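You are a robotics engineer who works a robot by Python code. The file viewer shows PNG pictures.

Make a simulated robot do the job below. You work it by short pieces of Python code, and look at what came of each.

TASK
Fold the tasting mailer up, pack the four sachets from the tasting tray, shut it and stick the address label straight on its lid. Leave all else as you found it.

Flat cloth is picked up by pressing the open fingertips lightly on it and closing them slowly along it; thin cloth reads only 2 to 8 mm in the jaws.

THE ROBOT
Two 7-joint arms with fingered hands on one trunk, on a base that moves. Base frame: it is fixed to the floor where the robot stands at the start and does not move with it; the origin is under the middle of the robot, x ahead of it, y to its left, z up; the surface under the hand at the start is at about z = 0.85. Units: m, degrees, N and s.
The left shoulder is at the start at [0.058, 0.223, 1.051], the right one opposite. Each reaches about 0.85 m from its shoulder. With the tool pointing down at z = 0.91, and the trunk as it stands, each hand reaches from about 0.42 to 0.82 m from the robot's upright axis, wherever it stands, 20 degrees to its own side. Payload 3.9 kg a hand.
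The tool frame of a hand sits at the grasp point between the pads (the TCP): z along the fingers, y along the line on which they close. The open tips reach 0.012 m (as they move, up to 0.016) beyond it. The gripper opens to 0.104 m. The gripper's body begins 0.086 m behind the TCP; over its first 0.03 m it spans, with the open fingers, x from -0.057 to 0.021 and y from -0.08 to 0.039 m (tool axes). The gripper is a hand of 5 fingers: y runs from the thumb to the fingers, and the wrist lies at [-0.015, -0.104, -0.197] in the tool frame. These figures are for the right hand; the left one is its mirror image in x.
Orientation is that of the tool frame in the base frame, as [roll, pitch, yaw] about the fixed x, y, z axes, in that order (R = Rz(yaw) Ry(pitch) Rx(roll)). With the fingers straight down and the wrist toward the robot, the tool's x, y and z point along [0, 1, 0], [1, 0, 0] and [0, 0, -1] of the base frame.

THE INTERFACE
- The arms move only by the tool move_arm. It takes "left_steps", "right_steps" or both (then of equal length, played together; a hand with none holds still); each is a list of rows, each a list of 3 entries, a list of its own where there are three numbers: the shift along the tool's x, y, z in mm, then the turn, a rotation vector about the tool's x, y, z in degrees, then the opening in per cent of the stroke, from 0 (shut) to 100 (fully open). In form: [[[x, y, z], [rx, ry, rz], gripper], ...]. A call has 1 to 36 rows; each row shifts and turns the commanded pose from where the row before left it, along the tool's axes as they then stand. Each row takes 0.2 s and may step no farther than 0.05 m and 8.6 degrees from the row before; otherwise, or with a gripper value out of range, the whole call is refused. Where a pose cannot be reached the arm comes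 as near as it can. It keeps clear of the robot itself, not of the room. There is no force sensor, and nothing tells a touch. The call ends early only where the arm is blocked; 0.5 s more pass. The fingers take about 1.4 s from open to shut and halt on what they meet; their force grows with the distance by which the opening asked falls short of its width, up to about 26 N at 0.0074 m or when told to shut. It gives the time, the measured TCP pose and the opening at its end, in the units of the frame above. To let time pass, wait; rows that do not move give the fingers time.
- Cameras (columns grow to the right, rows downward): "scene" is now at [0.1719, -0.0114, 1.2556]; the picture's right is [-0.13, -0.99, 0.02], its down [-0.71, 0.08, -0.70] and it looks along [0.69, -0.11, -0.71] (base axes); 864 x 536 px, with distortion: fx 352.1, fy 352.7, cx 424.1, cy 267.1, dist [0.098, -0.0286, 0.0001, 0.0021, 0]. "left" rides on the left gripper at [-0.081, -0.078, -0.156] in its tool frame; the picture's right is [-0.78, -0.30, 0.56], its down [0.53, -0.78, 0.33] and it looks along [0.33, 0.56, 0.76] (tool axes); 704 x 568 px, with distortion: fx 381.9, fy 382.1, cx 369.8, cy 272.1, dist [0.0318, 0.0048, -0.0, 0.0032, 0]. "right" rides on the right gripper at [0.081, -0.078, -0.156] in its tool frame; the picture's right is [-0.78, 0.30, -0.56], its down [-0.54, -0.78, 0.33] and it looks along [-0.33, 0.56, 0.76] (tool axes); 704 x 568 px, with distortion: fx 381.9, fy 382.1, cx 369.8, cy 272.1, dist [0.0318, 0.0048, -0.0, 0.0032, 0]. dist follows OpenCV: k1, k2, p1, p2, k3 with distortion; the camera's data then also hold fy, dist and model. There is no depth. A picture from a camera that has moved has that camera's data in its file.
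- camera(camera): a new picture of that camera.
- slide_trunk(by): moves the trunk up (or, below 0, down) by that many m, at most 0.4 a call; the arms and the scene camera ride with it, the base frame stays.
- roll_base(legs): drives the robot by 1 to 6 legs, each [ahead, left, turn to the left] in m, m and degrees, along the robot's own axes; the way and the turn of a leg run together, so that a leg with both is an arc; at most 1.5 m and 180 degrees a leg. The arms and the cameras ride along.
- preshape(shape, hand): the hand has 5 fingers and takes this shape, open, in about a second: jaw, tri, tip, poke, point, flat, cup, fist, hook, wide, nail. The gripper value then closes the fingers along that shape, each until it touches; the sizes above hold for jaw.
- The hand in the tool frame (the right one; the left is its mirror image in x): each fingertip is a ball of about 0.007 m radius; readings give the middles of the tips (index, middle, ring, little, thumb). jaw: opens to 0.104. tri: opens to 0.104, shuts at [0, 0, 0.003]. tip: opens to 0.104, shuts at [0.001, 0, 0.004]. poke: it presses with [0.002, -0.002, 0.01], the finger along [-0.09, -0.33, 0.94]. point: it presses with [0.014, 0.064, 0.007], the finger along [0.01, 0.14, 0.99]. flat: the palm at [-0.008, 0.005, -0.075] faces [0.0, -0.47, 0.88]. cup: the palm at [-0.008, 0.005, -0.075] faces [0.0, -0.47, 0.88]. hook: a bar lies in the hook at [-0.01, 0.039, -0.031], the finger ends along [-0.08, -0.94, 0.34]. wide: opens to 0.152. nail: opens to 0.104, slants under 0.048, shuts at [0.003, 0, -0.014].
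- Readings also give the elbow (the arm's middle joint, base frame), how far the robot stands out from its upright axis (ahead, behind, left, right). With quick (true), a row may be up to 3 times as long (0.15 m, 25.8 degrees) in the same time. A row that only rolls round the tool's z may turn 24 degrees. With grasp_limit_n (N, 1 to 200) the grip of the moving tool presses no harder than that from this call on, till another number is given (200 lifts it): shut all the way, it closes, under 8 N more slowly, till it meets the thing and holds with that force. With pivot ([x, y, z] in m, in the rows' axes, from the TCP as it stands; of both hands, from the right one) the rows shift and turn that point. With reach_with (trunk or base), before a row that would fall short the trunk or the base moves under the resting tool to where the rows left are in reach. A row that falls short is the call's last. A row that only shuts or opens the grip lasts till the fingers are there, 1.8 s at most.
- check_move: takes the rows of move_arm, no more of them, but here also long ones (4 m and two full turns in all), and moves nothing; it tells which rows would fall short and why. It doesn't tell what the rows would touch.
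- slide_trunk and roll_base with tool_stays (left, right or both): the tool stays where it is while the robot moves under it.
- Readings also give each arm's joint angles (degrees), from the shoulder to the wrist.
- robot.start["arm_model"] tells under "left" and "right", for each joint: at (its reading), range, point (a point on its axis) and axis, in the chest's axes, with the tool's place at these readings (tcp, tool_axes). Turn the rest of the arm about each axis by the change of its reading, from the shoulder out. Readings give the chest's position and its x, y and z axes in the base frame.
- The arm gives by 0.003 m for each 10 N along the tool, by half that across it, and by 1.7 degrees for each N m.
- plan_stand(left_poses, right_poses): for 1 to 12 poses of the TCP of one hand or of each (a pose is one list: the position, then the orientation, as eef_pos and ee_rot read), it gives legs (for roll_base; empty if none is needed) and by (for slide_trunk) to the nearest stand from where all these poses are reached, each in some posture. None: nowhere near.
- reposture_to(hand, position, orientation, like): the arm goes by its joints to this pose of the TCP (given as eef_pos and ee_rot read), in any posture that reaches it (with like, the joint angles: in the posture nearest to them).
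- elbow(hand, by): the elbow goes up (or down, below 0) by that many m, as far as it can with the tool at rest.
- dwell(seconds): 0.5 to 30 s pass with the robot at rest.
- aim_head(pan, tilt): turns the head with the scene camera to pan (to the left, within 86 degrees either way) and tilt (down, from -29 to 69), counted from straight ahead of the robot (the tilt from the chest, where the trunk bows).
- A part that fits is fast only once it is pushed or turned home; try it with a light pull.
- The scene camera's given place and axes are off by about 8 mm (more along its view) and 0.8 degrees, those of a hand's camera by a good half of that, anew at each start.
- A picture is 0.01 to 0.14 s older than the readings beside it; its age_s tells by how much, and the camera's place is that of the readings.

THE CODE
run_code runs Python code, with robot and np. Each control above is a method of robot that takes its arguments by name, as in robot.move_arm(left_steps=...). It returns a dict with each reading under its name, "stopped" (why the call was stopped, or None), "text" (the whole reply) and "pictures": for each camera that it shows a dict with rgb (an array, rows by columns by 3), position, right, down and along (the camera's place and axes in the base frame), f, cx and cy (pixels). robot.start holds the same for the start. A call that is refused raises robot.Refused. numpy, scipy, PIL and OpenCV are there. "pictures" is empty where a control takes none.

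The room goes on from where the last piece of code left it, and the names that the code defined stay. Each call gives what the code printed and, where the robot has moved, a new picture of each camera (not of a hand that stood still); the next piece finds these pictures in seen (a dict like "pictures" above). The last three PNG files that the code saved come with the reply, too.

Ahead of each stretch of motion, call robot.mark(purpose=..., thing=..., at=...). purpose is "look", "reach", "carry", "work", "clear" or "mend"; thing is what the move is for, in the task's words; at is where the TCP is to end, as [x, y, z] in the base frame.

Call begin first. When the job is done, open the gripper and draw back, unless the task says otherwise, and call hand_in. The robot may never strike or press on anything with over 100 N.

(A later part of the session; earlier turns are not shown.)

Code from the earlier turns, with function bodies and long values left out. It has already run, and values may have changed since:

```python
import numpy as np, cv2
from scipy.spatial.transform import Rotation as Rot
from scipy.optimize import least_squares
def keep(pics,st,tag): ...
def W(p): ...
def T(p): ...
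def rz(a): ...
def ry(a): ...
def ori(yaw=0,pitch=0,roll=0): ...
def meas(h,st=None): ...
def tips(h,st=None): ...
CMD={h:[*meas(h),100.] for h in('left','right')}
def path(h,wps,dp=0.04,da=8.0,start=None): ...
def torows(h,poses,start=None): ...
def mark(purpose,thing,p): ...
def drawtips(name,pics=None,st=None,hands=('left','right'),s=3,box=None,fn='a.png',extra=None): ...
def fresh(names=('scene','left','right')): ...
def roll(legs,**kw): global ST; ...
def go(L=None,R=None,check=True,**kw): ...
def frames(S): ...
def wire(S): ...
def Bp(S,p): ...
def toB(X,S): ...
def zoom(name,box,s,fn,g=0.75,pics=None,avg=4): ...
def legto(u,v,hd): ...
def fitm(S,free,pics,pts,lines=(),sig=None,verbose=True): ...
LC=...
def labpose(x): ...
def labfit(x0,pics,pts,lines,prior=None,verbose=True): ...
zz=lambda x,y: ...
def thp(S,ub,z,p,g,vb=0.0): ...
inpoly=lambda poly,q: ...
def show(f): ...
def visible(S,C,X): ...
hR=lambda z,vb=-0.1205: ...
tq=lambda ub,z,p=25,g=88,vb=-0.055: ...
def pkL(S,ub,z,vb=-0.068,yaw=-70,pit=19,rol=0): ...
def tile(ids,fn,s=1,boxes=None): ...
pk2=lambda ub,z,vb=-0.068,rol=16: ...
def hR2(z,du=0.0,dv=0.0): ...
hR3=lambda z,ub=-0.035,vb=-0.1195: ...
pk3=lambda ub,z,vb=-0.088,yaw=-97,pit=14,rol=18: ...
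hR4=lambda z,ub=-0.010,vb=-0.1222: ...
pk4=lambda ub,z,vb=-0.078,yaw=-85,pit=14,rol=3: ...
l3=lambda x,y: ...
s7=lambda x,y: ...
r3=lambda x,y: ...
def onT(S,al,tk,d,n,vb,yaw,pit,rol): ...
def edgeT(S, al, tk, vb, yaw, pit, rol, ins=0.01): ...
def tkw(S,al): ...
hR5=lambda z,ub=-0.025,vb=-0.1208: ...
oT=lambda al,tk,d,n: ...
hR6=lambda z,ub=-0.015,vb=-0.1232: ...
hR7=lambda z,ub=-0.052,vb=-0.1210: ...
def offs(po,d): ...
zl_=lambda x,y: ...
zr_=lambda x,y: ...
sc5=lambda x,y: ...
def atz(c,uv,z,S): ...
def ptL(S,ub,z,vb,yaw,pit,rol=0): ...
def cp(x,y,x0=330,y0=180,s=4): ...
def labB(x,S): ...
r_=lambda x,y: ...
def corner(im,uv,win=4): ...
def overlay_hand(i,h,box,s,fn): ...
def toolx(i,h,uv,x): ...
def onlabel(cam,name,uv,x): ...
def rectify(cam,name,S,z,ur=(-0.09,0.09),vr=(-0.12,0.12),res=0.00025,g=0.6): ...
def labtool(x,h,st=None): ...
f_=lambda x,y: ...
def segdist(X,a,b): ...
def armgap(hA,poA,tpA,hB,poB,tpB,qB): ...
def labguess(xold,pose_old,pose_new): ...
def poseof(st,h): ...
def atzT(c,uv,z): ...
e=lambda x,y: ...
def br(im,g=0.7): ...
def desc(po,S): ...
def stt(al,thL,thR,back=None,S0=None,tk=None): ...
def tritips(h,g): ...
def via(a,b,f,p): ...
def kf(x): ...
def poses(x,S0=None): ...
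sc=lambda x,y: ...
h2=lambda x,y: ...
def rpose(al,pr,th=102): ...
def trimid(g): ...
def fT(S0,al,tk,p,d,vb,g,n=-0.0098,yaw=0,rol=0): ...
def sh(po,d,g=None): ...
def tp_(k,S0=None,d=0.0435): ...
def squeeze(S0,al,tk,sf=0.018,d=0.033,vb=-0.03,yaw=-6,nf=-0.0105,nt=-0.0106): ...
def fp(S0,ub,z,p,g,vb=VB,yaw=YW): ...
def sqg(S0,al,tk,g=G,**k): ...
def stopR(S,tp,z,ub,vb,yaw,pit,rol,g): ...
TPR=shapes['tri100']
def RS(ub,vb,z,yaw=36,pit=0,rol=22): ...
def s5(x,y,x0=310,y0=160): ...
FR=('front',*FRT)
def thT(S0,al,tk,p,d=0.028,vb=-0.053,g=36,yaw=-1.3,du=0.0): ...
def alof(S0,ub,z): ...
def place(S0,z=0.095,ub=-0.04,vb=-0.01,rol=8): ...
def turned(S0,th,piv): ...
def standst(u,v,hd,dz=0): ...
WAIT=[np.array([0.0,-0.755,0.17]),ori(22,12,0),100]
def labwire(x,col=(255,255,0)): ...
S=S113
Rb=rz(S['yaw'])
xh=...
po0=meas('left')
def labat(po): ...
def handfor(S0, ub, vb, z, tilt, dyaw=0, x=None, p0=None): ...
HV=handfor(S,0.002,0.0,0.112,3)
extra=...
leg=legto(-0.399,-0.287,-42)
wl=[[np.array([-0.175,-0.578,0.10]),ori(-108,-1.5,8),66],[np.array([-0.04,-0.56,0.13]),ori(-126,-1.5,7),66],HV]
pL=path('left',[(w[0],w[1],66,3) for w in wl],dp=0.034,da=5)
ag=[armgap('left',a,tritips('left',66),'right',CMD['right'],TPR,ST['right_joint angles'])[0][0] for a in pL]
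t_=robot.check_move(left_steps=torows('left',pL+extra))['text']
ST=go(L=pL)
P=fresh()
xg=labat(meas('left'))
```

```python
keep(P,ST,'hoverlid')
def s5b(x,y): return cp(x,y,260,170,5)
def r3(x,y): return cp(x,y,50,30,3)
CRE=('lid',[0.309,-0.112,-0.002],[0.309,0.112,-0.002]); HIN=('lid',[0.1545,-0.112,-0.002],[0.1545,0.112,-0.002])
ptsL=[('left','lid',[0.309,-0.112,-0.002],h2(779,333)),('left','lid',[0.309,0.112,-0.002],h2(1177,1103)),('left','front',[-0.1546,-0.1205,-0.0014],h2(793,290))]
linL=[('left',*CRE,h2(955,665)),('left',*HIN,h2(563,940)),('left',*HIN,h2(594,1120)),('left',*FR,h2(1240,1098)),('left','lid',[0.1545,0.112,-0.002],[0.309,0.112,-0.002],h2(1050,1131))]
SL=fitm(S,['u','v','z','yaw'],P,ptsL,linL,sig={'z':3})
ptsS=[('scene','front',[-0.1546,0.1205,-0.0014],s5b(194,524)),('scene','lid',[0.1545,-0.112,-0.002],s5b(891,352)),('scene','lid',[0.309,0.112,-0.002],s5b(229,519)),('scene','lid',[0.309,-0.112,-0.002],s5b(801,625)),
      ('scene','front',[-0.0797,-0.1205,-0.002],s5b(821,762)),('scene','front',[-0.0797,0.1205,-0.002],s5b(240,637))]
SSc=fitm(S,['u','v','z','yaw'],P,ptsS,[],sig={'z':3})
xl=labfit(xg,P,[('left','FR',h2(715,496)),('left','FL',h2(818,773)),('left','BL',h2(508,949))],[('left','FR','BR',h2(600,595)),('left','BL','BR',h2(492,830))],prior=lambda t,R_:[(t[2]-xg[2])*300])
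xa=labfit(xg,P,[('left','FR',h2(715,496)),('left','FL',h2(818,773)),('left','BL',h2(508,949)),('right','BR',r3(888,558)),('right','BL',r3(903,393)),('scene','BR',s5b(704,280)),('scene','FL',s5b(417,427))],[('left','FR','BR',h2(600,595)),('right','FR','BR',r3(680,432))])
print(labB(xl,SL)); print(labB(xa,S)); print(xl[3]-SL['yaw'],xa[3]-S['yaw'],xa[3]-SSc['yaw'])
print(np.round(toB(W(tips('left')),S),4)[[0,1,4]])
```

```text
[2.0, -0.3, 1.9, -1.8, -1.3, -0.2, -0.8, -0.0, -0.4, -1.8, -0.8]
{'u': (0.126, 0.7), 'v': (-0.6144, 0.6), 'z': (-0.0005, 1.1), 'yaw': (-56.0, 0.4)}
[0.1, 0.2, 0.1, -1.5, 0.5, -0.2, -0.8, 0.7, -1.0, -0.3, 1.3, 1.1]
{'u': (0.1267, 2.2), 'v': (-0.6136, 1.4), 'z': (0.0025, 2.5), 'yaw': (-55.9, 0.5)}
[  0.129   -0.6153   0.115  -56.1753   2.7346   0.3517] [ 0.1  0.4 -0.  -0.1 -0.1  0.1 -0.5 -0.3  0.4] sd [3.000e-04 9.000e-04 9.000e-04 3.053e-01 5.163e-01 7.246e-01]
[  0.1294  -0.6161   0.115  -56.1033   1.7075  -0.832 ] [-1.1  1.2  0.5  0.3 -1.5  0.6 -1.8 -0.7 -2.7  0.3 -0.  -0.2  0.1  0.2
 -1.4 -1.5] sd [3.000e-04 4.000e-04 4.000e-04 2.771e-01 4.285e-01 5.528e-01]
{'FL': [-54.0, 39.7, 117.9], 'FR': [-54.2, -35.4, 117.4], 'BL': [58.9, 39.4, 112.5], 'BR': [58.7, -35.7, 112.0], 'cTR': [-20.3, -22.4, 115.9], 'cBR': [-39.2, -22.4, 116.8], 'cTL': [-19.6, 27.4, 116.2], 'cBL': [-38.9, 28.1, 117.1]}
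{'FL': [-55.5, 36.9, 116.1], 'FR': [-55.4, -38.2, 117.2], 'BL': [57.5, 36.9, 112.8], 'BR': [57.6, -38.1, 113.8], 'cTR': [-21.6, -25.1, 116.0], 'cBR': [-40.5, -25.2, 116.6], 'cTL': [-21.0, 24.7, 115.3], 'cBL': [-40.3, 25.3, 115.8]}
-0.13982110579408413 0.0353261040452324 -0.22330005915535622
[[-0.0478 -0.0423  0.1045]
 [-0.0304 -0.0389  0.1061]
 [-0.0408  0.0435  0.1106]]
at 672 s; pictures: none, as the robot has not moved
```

```python
def eul(R_):
    f=lambda a: Rot.from_matrix(ori(*a).T@R_).as_rotvec()
    return least_squares(f,[-145,0,0]).x
e=eul(CMD['left'][1]); print(e,CMD['left'][0])
LAY=[CMD['left'][0]+Rb@[0.0005,-0.0005,0],ori(e[0],0.7,1.8),66]; LAY[0][2]=0.0855
xq=labguess((xa+xl)/2,meas('left'),LAY[:2]); print(labB(xq,S), xq[3]-S['yaw']); print(np.round(toB(W(LAY[0]+tritips('left',66)@LAY[1].T),S),4)[[0,1,4]])
pL=path('left',[(LAY[0]+[0,0,0.008],LAY[1],66,2),(LAY[0],LAY[1],66,2)])
ST=go(L=pL)
P=fresh()
xg=labguess((xa+xl)/2,(HV[0],HV[1]),meas('left'))
print(np.round(toB(W(tips('left')),S),4)[[0,1,4]])
drawtips('left',pics=P,s=2,fn='/tmp/a_left.png',hands=(),extra=labwire(xg))
zoom('right',(50,30,400,380),3,'/tmp/a_right.png')
zoom('scene',(290,200,460,320),7,'/tmp/a_scene.png')
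```

```text
[-144.74990119   -1.89818979    4.66274501] [ 0.10799029 -0.58075397  0.112     ]
{'FL': [-54.8, 36.7, 90.2], 'FR': [-54.7, -38.3, 94.4], 'BL': [57.8, 36.3, 79.8], 'BR': [57.9, -38.7, 84.0], 'cTR': [-21.0, -25.4, 90.5], 'cBR': [-39.8, -25.3, 92.3], 'cTL': [-20.5, 24.4, 87.7], 'cBL': [-39.7, 25.1, 89.4]} -0.21600777648931313
[[-0.0471 -0.0407  0.0824]
 [-0.0296 -0.0403  0.0823]
 [-0.0407  0.0431  0.0826]]
t 673.3
left tri p [ 0.1071 -0.5803  0.0869] err mm [-0.8  1.1  1.4] rot [ 0.   0.3 -0. ] w 0.0681 elbow [ 0.06 -0.25  0.3 ] q [78.3, 22.1, -75.8, 47.8, 112.1, -80.4, -83.0]
   tips tool [[-8.8, 43.8, 4.4], [8.7, 40.7, 4.4], [25.1, -6.9, -56.0], [35.9, -7.3, -63.2], [0.6, -42.0, 2.4]]
   tips bench [[66.3, -598.6, 82.7], [79.0, -611.1, 83.3], [126.6, -594.7, 143.7], [133.1, -603.1, 151.3], [141.8, -556.7, 84.0]]
right tri p [ 0.0013 -0.7557  0.1701] err mm [-0.2  0.2  1.2] rot [-0.  -0.1 -0. ] w 0.103 elbow [-0.43 -0.77  0.34] q [85.9, 31.9, -83.6, 68.4, 112.1, -49.5, -37.6]
   tips tool [[8.3, 53.9, 3.8], [-8.9, 59.2, 4.0], [-24.9, -7.0, -54.6], [-37.1, -7.6, -61.2], [0.3, -60.3, 2.1]]
   tips bench [[47.8, -727.9, 177.7], [59.1, -741.9, 178.6], [-6.2, -785.8, 222.0], [-3.4, -797.8, 228.3], [-53.0, -777.5, 155.4]]
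[[-0.0486 -0.0432  0.0827]
 [-0.0312 -0.0397  0.0833]
 [-0.0414  0.0428  0.084 ]]
at 673 s; pictures: scene, left, a_left.png, a_right.png, a_scene.png
```

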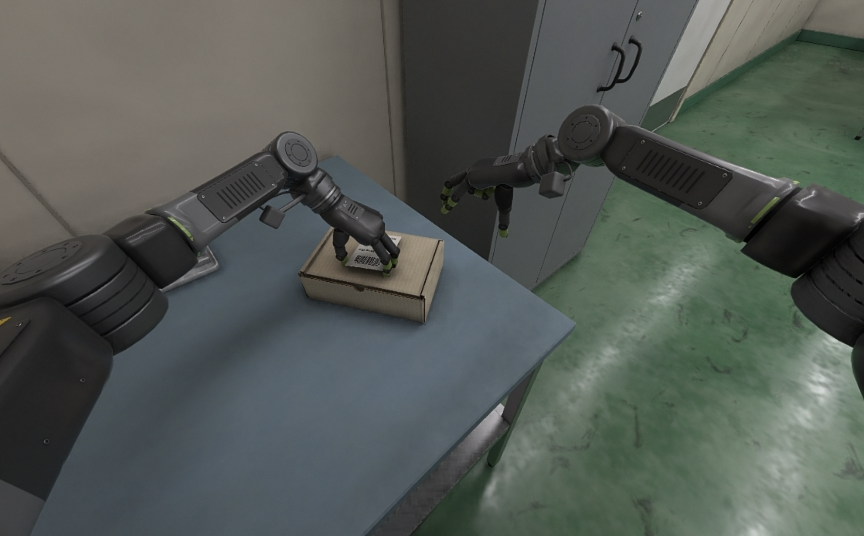

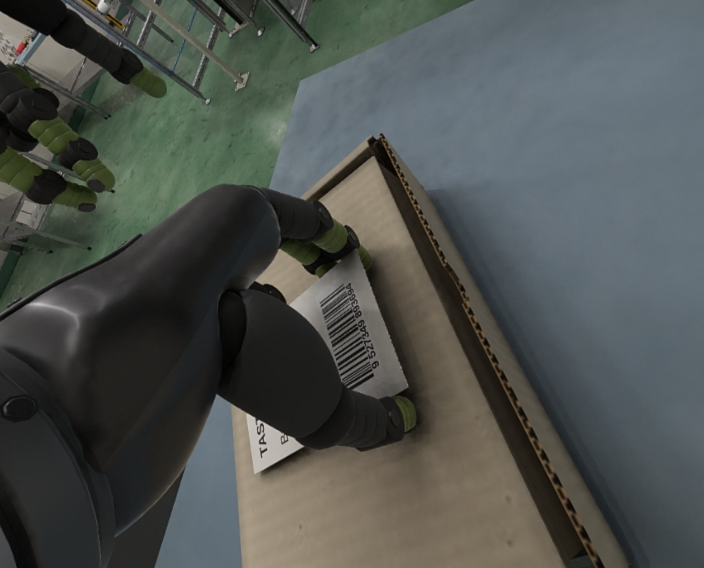

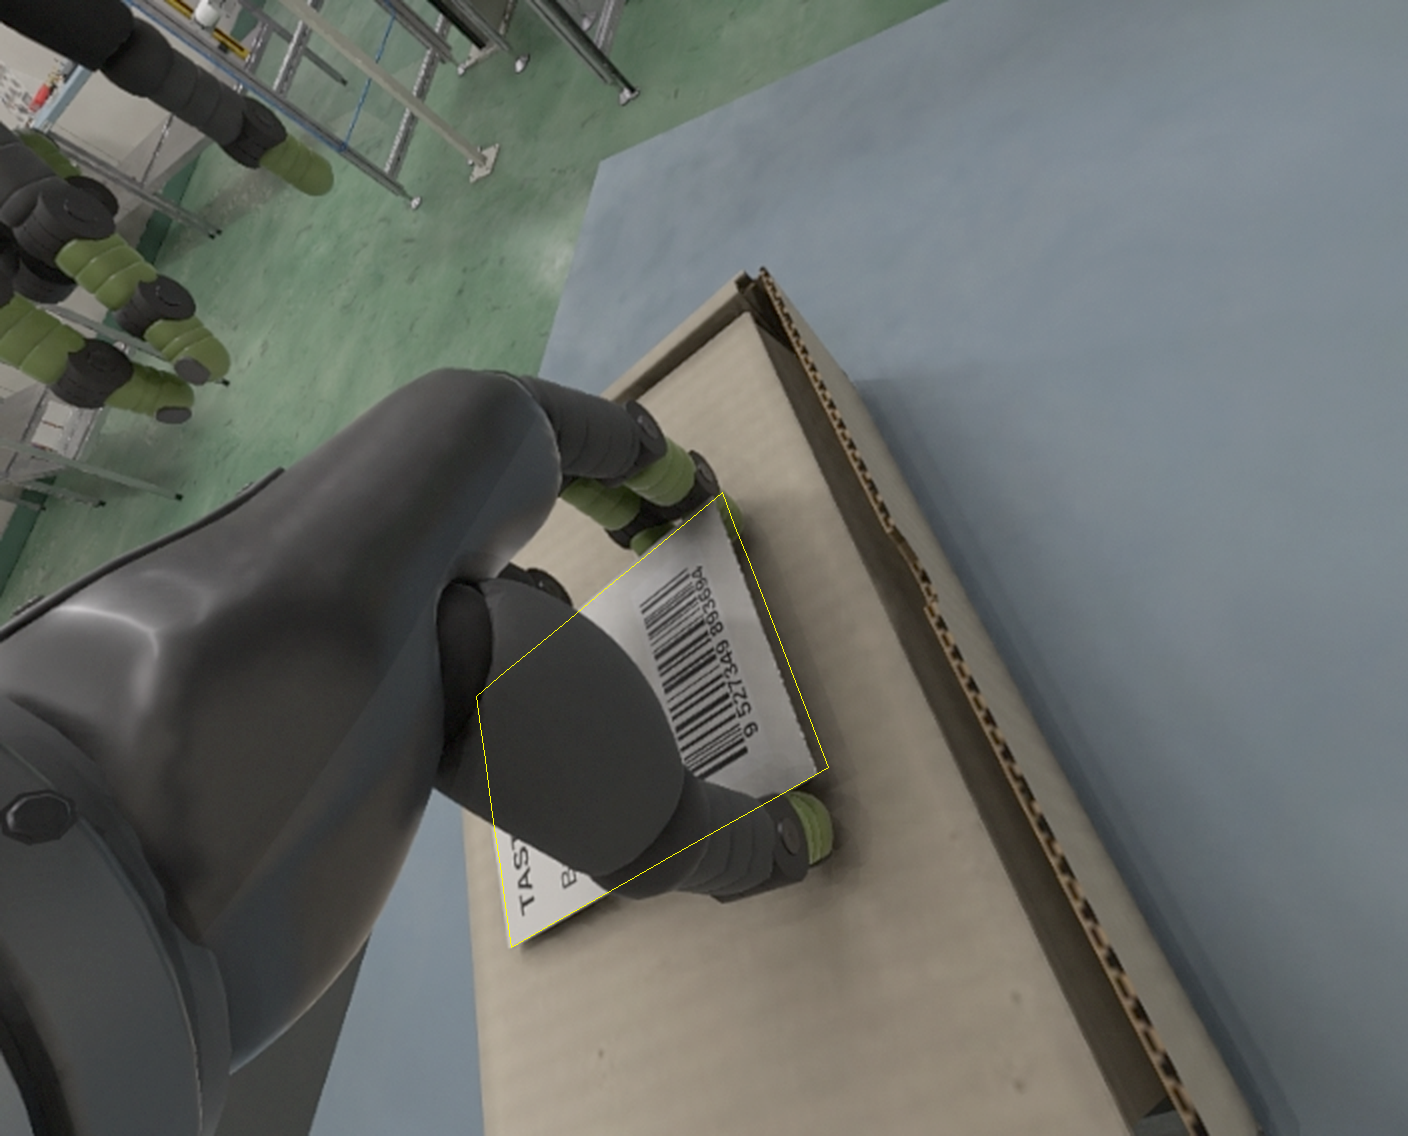

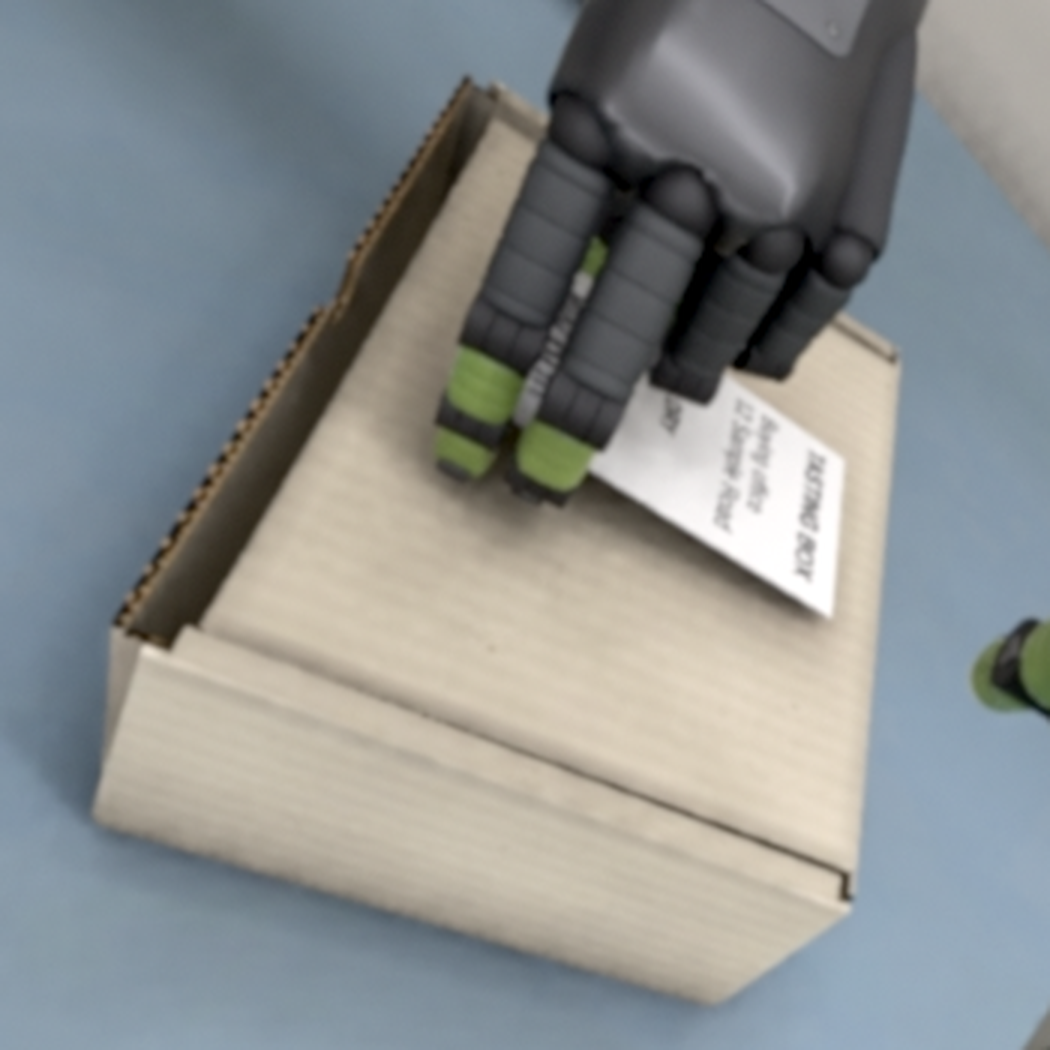

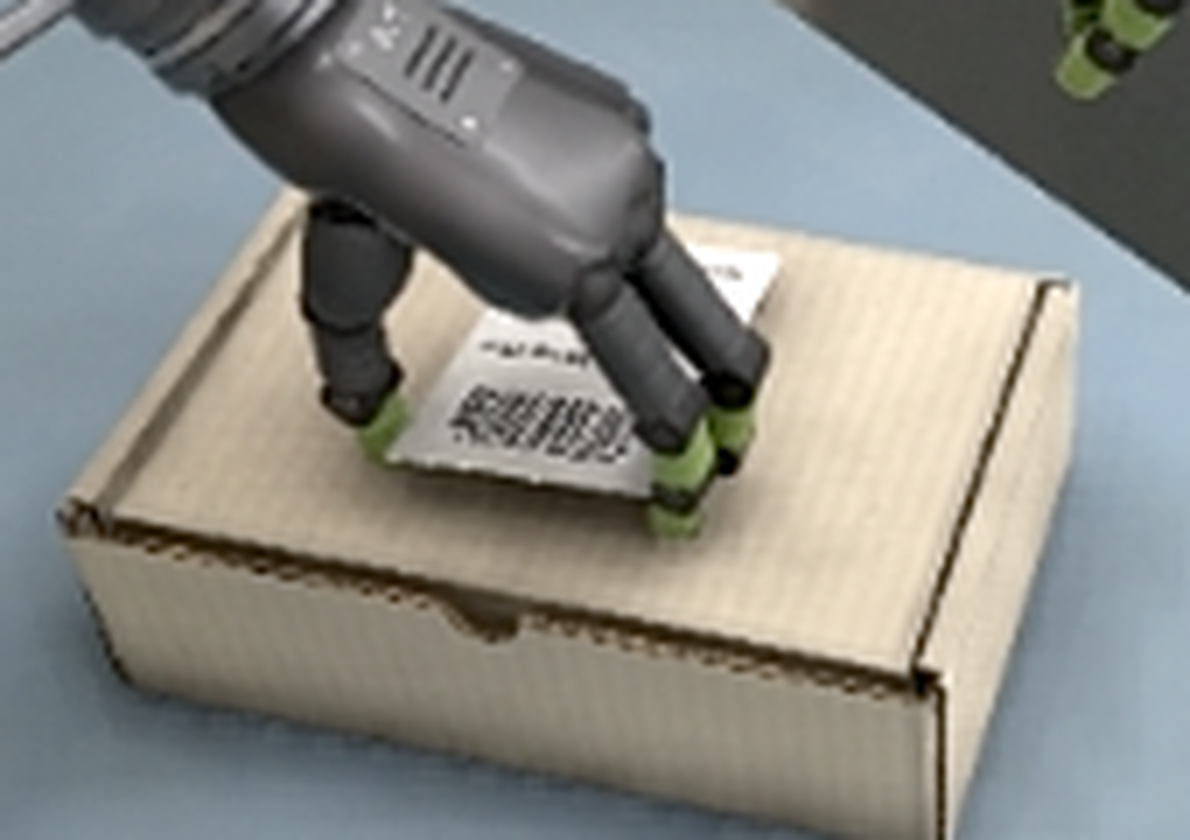

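```python
keep(P,ST,'lay1')
LAY2=[LAY[0]+[0,0,-0.0025],ori(e[0],0.3,0.2),66]
pL=path('left',[(LAY2[0],LAY2[1],66,2),(LAY2[0],LAY2[1],66,1),(LAY2[0],LAY2[1],70,1)])
ST=go(L=pL)
P=fresh()
print(np.round(toB(W(tips('left')),S),4)[[0,1,4]])
drawtips('left',pics=P,s=2,fn='/tmp/a_left.png',hands=())
zoom('right',(50,30,400,380),3,'/tmp/a_right.png')
zoom('scene',(290,200,460,320),7,'/tmp/a_scene.png')
```

```text
t 675.1
left tri p [ 0.1059 -0.5809  0.0864] err mm [-1.9  0.6  3.4] rot [-0.2  0.3 -0.1] w 0.0711 elbow [ 0.05 -0.26  0.3 ] q [78.7, 20.4, -76.0, 44.9, 112.2, -82.2, -83.2]
   tips tool [[-8.8, 43.8, 4.4], [8.7, 40.7, 4.4], [25.1, -6.9, -56.0], [35.9, -7.3, -63.2], [0.2, -45.1, 3.3]]
   tips bench [[65.1, -599.1, 82.3], [77.7, -611.6, 82.4], [126.2, -596.7, 142.6], [132.8, -605.2, 149.8], [142.8, -555.0, 82.7]]
right tri p [ 0.0015 -0.7552  0.1702] err mm [-0.1  0.7  1.3] rot [-0.  -0.1 -0. ] w 0.103 elbow [-0.42 -0.77  0.34] q [85.9, 31.8, -83.6, 68.3, 112.1, -49.5, -37.7]
   tips tool [[8.3, 53.9, 3.8], [-8.9, 59.2, 4.0], [-24.9, -7.0, -54.6], [-37.1, -7.6, -61.2], [0.3, -60.3, 2.1]]
   tips bench [[47.9, -727.4, 177.8], [59.2, -741.4, 178.7], [-6.1, -785.3, 222.1], [-3.3, -797.3, 228.4], [-52.9, -777.0, 155.5]]
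[[-0.0489 -0.0445  0.0823]
 [-0.0315 -0.041   0.0824]
 [-0.0422  0.0446  0.0827]]
at 675 s; pictures: scene, left, a_left.png, a_right.png, a_scene.png
```

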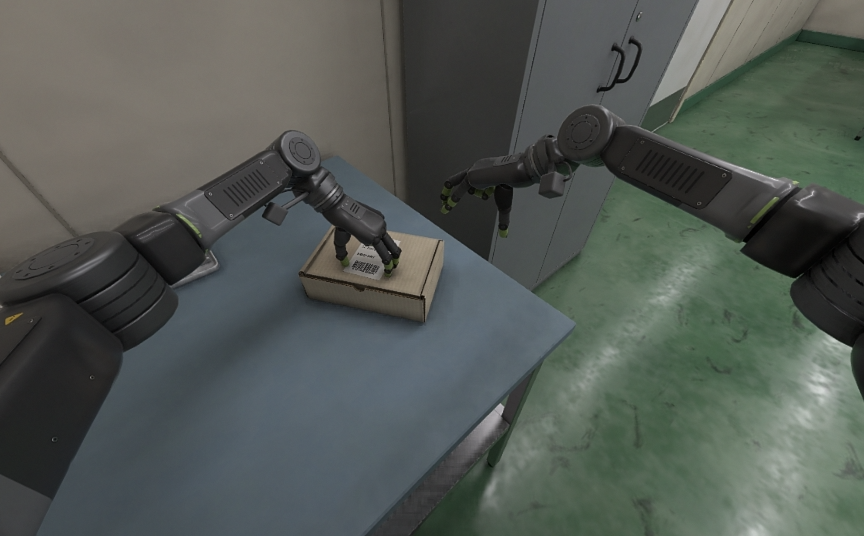

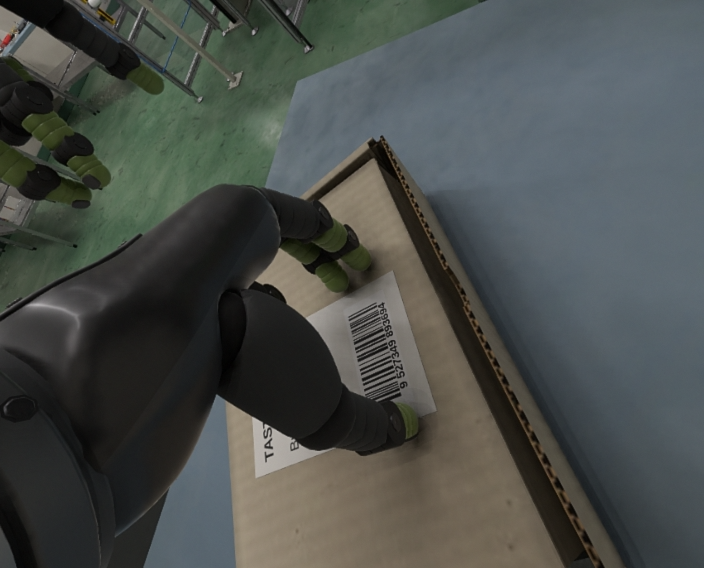

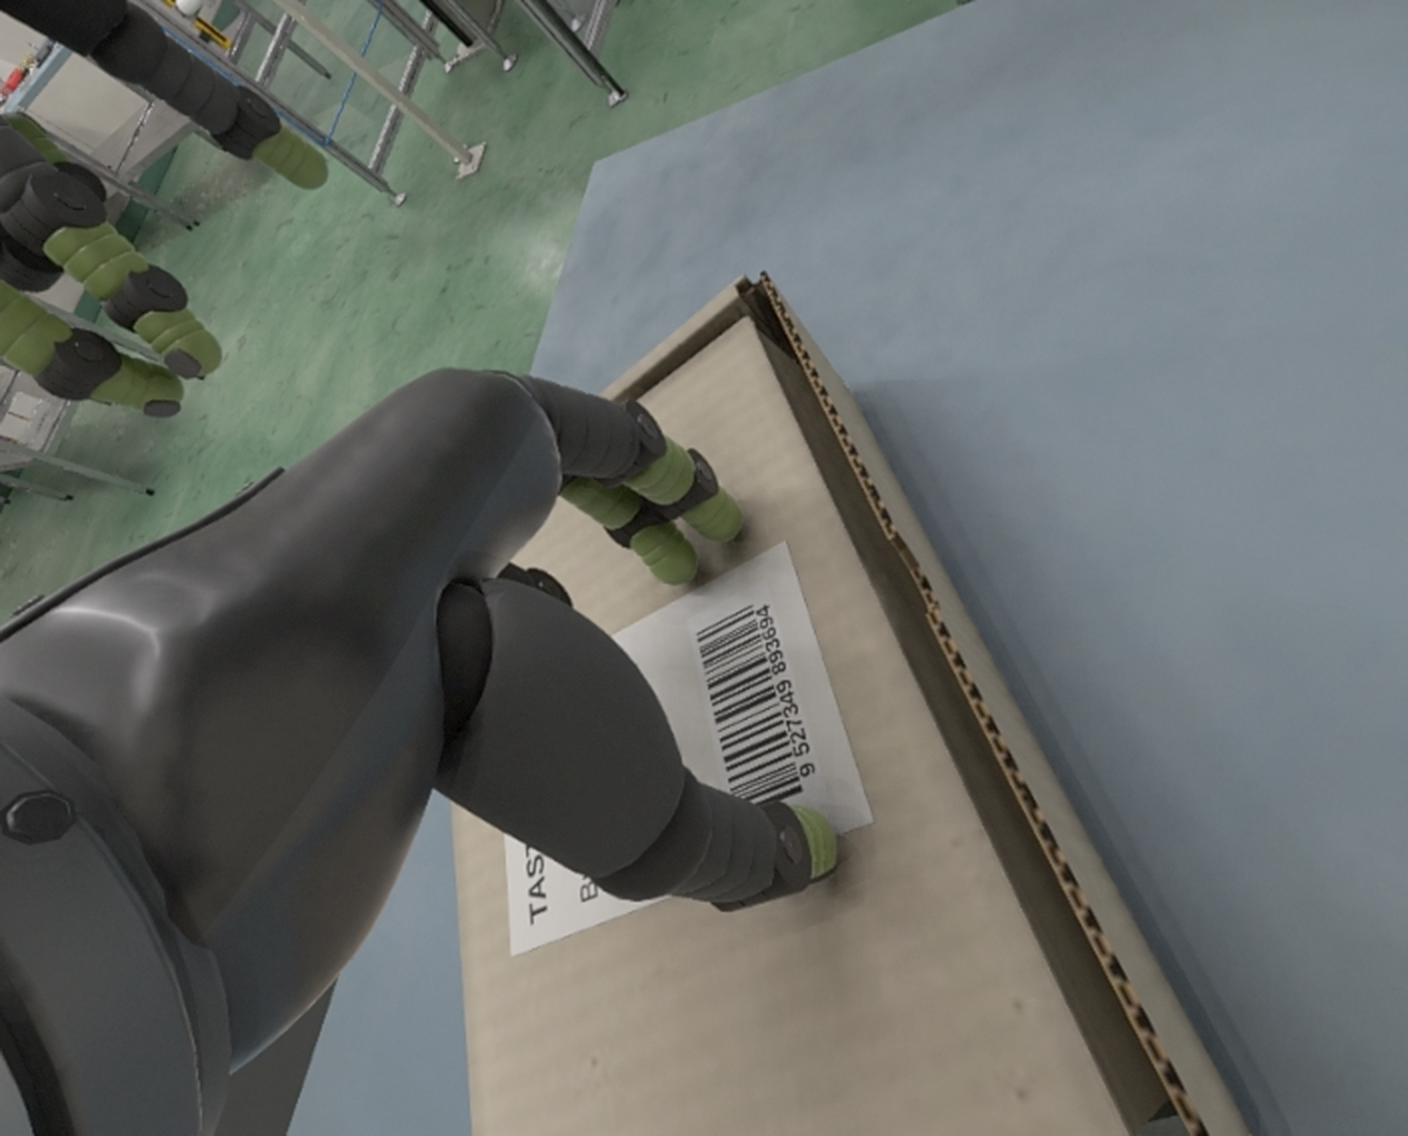

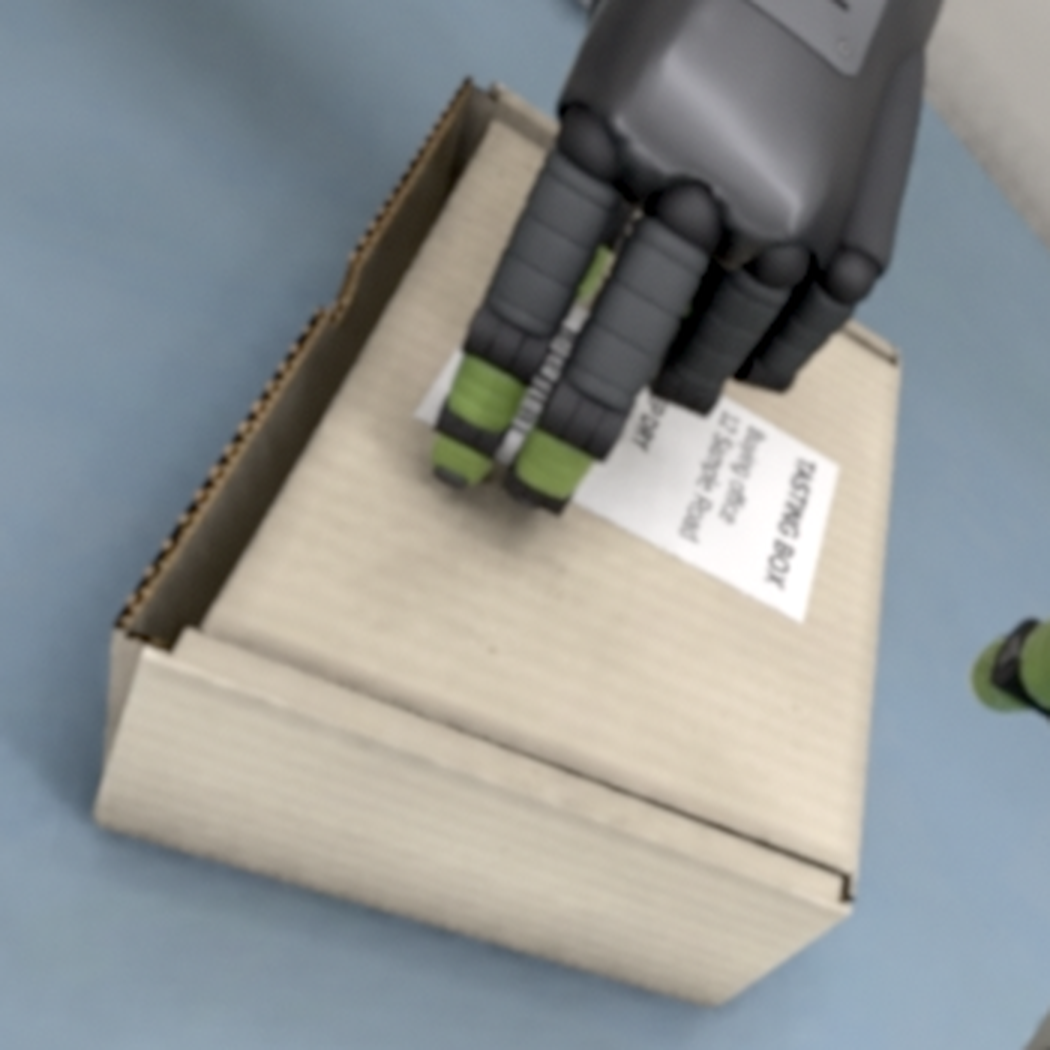

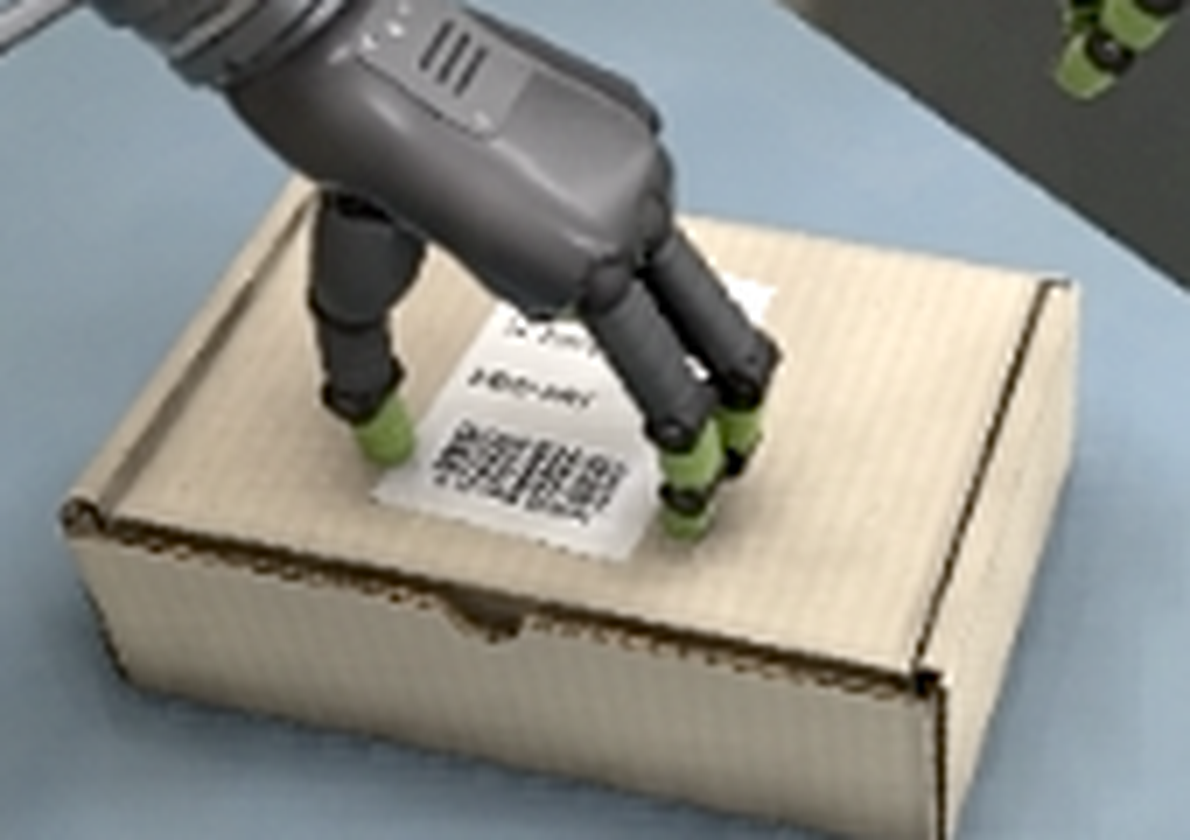

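```python
keep(P,ST,'laid')
def s7(x,y): return cp(x,y,290,200,7)
ptsL=[('left','lid',[0.309,-0.112,-0.002],h2(750,317)),('left','front',[-0.1546,-0.1205,-0.0014],h2(763,272))]
linL=[('left',*CRE,h2(952,767)),('left',*CRE,h2(1125,1117)),('left',*HIN,h2(455,830)),('left',*HIN,h2(470,1120))]
SL=fitm(S,['u','v','z','yaw'],P,ptsL,linL,sig={'z':1.5})
x0=np.r_[Bp(S,[0,0,0.0746]),S['yaw']-3,-2.5,0]
def onlid(S0,w=1000):
    R_,t=frames(S0)['lid']; n=R_[:,2]
    return lambda tt,Rl:[(((tt+Rl@LC[k])-t)@n+0.0031)*w for k in('FL','FR','BL','BR')]
xl=labfit(x0,P,[('left','FR',h2(786,542)),('left','FL',h2(873,822)),('left','BL',h2(512,956))],[('left','FR','BR',h2(615,635)),('left','BL','BR',h2(505,840))],prior=onlid(SL,500))
xr=labfit(x0,P,[('right','BR',r3(801,622)),('right','BL',r3(840,466)),('right','FR',r3(415,416))],[],prior=onlid(S,500))
xs=labfit(x0,P,[('scene','FL',s7(371,495)),('scene','FR',s7(624,563)),('scene','BR',s7(778,286))],[],prior=onlid(SSc,500))
print(xl[3]-SL['yaw'],xr[3]-S['yaw'],xs[3]-SSc['yaw']); print(labB(xl,SL)); print(labB(xr,S))
```

```text
[0.6, -0.0, -0.9, 0.2, 2.8, -0.9, -1.6, -0.3]
{'u': (0.1276, 1.7), 'v': (-0.6149, 1.7), 'z': (-0.0004, 1.2), 'yaw': (-56.1, 0.4)}
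[  0.1317  -0.6119   0.0738 -60.2523  -1.7996  -0.1937] [-0.   0.   0.2 -0.1 -0.3  0.  -0.   0.  -0.1 -0.3  0.6  0.4] sd [3.000e-04 6.000e-04 7.000e-04 2.927e-01 5.131e-01 7.687e-01]
[  0.1328  -0.6125   0.0748 -60.4713  -2.3468   0.4675] [ 0.1 -0.1  0.   0.1 -0.1  0.  -0.1  0.1 -0.   0.2] sd [1.200e-03 7.000e-04 9.000e-04 7.228e-01 7.431e-01 9.877e-01]
[  0.1299  -0.6109   0.077  -60.6344  -2.5097   0.2978] [ 0.2  0.1 -0.2 -0.1 -0.1  0.1 -0.   0.  -0.1 -0. ] sd [1.7000e-03 1.4000e-03 1.0000e-03 1.2990e+00 9.1820e-01 1.3676e+00]
-4.112068800089105 -4.332676373531534 -4.754344415727772
{'FL': [-53.9, 46.6, 71.9], 'FR': [-59.3, -28.3, 72.2], 'BL': [58.9, 38.5, 75.5], 'BR': [53.5, -36.4, 75.7], 'cTR': [-24.5, -17.7, 73.2], 'cBR': [-43.4, -16.4, 72.6], 'cTL': [-20.4, 31.9, 73.0], 'cBL': [-39.5, 33.9, 72.4]}
{'FL': [-53.5, 46.0, 72.8], 'FR': [-59.1, -28.9, 72.2], 'BL': [59.2, 37.4, 77.4], 'BR': [53.5, -37.4, 76.8], 'cTR': [-24.4, -18.4, 73.7], 'cBR': [-43.2, -17.0, 72.9], 'cTL': [-20.0, 31.2, 74.1], 'cBL': [-39.2, 33.3, 73.3]}
at 675 s; pictures: none, as the robot has not moved
```

```python
mark('mend','address label (nudge straight)',LAY2[0])
p_=LAY2[0].copy(); N0=[np.r_[p_[:2],0.089],ori(e[0],2.3,0.5),86]; N1=[np.r_[p_[:2],0.0840],ori(e[0],2.3,0.5),86]
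pL=path('left',[(np.r_[p_[:2],0.089],ori(e[0],0.6,0.3),70,1),(N0[0],N0[1],86,1),(N0[0],N0[1],86,1),(N1[0],N1[1],86,2)])
ST=go(L=pL,grasp_limit_n=10)
P=fresh()
print(np.round(toB(W(tips('left')),S),4)[[0,1,4]])
drawtips('left',pics=P,s=2,fn='/tmp/a_left.png',hands=(),extra=labwire(xl))
zoom('scene',(290,200,460,320),7,'/tmp/a_scene.png')
```

```text
t 676.7
left tri p [ 0.1062 -0.5812  0.0863] err mm [-1.7  0.2  2.3] rot [0.2 0.2 0.1] w 0.0892 elbow [ 0.05 -0.26  0.3 ] q [78.1, 20.7, -74.9, 44.4, 112.8, -82.4, -84.2]
   tips tool [[-9.0, 52.0, 3.8], [9.1, 52.2, 3.9], [25.5, -6.5, -55.6], [35.8, -7.7, -61.9], [-0.2, -53.3, 3.2]]
   tips bench [[58.4, -604.0, 84.3], [68.7, -618.9, 84.4], [127.4, -596.6, 141.9], [134.5, -604.1, 148.3], [149.5, -550.5, 81.1]]
right tri p [ 0.0013 -0.7556  0.1703] err mm [-0.2  0.3  1.4] rot [-0.  -0.1 -0. ] w 0.103 elbow [-0.42 -0.77  0.34] q [85.9, 31.9, -83.6, 68.4, 112.1, -49.5, -37.6]
   tips tool [[8.3, 53.9, 3.8], [-8.9, 59.2, 4.0], [-24.9, -7.0, -54.6], [-37.1, -7.6, -61.2], [0.3, -60.3, 2.1]]
   tips bench [[47.7, -727.8, 177.9], [59.0, -741.8, 178.8], [-6.2, -785.7, 222.2], [-3.5, -797.7, 228.5], [-53.1, -777.4, 155.6]]
[[-0.0486 -0.0528  0.0843]
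 [-0.0305 -0.0525  0.0844]
 [-0.0422  0.0527  0.0811]]
at 677 s; pictures: scene, left, a_left.png, a_scene.png
```

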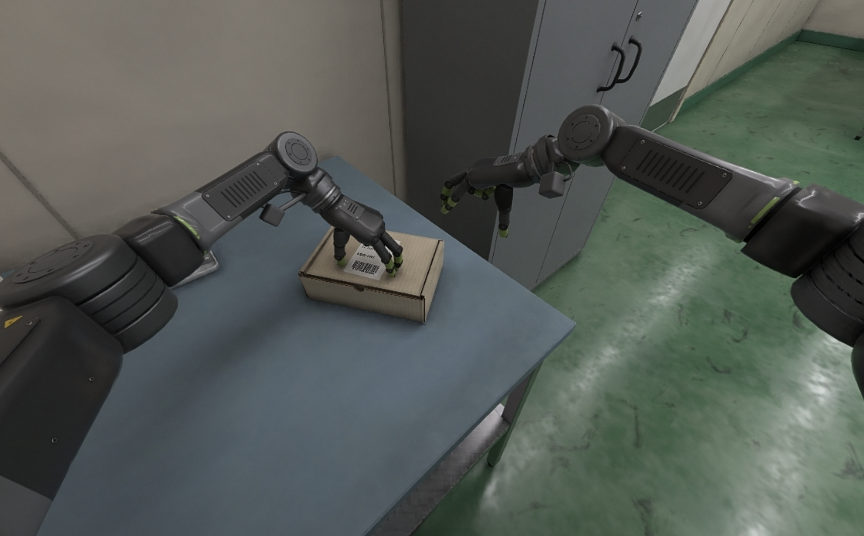

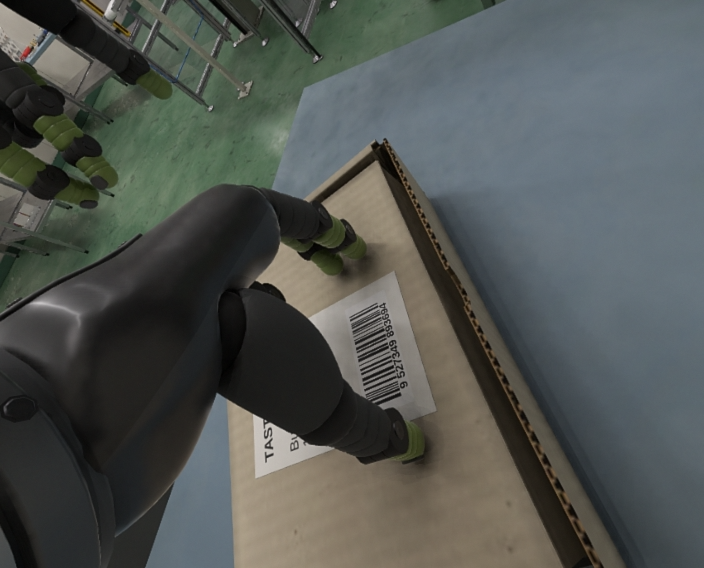

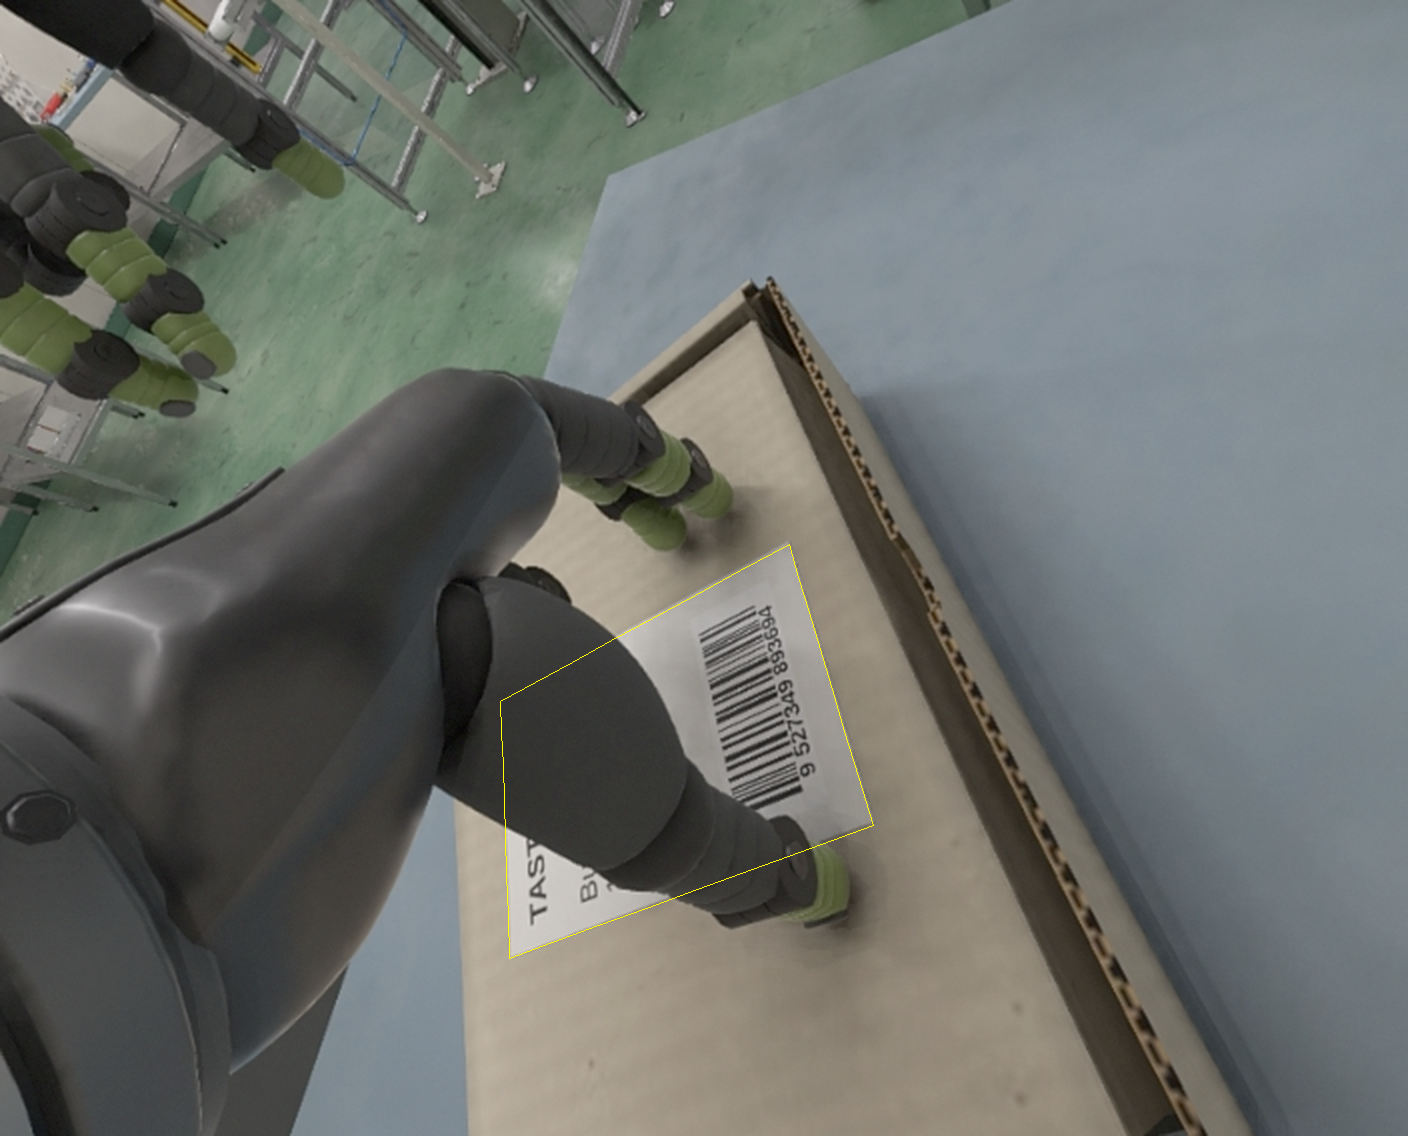

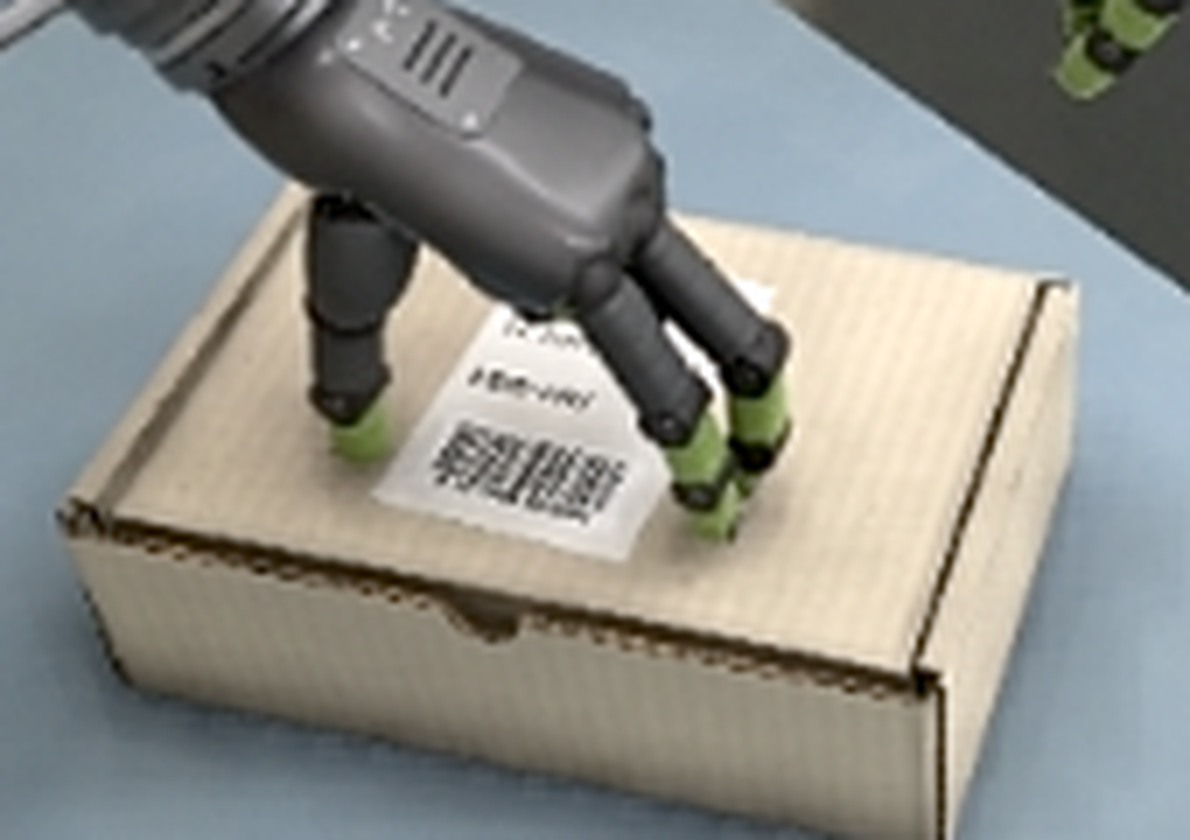

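```python
keep(P,ST,'nudge0')
N2=sh(N1,[0,-0.010,0.0003])
ST=go(L=path('left',[(N2[0],N2[1],86,4)]))
P=fresh()
print(np.round(toB(W(tips('left')),S),4)[[0,1,4]])
drawtips('left',pics=P,s=2,fn='/tmp/a_left.png',hands=(),extra=labwire(xl))
zoom('right',(50,30,400,380),3,'/tmp/a_right.png')
zoom('scene',(290,200,460,320),7,'/tmp/a_scene.png')
```

```text
t 677.9
left tri p [ 0.0975 -0.587   0.0857] err mm [-2.   0.1  1.4] rot [0.3 0.2 0.1] w 0.0913 elbow [ 0.05 -0.26  0.29] q [77.9, 20.4, -74.9, 45.9, 112.3, -81.5, -82.6]
   tips tool [[-9.0, 52.0, 3.8], [9.1, 52.2, 3.9], [25.5, -6.5, -55.6], [35.8, -7.7, -61.9], [-0.5, -54.8, 3.3]]
   tips bench [[49.8, -609.7, 83.6], [60.1, -624.6, 83.7], [118.7, -602.4, 141.3], [125.8, -609.9, 147.7], [141.9, -555.1, 80.5]]
right tri p [ 0.0013 -0.7555  0.1702] err mm [-0.2  0.5  1.3] rot [-0.  -0.1 -0. ] w 0.103 elbow [-0.42 -0.77  0.34] q [85.9, 31.9, -83.6, 68.3, 112.1, -49.5, -37.7]
   tips tool [[8.3, 53.9, 3.8], [-8.9, 59.2, 4.0], [-24.9, -7.0, -54.6], [-37.1, -7.6, -61.2], [0.3, -60.3, 2.1]]
   tips bench [[47.8, -727.7, 177.8], [59.1, -741.6, 178.7], [-6.2, -785.5, 222.1], [-3.4, -797.6, 228.4], [-53.0, -777.2, 155.5]]
[[-0.0486 -0.0631  0.0836]
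 [-0.0305 -0.0629  0.0837]
 [-0.0426  0.0438  0.0805]]
at 678 s; pictures: scene, left, a_left.png, a_right.png, a_scene.png
```

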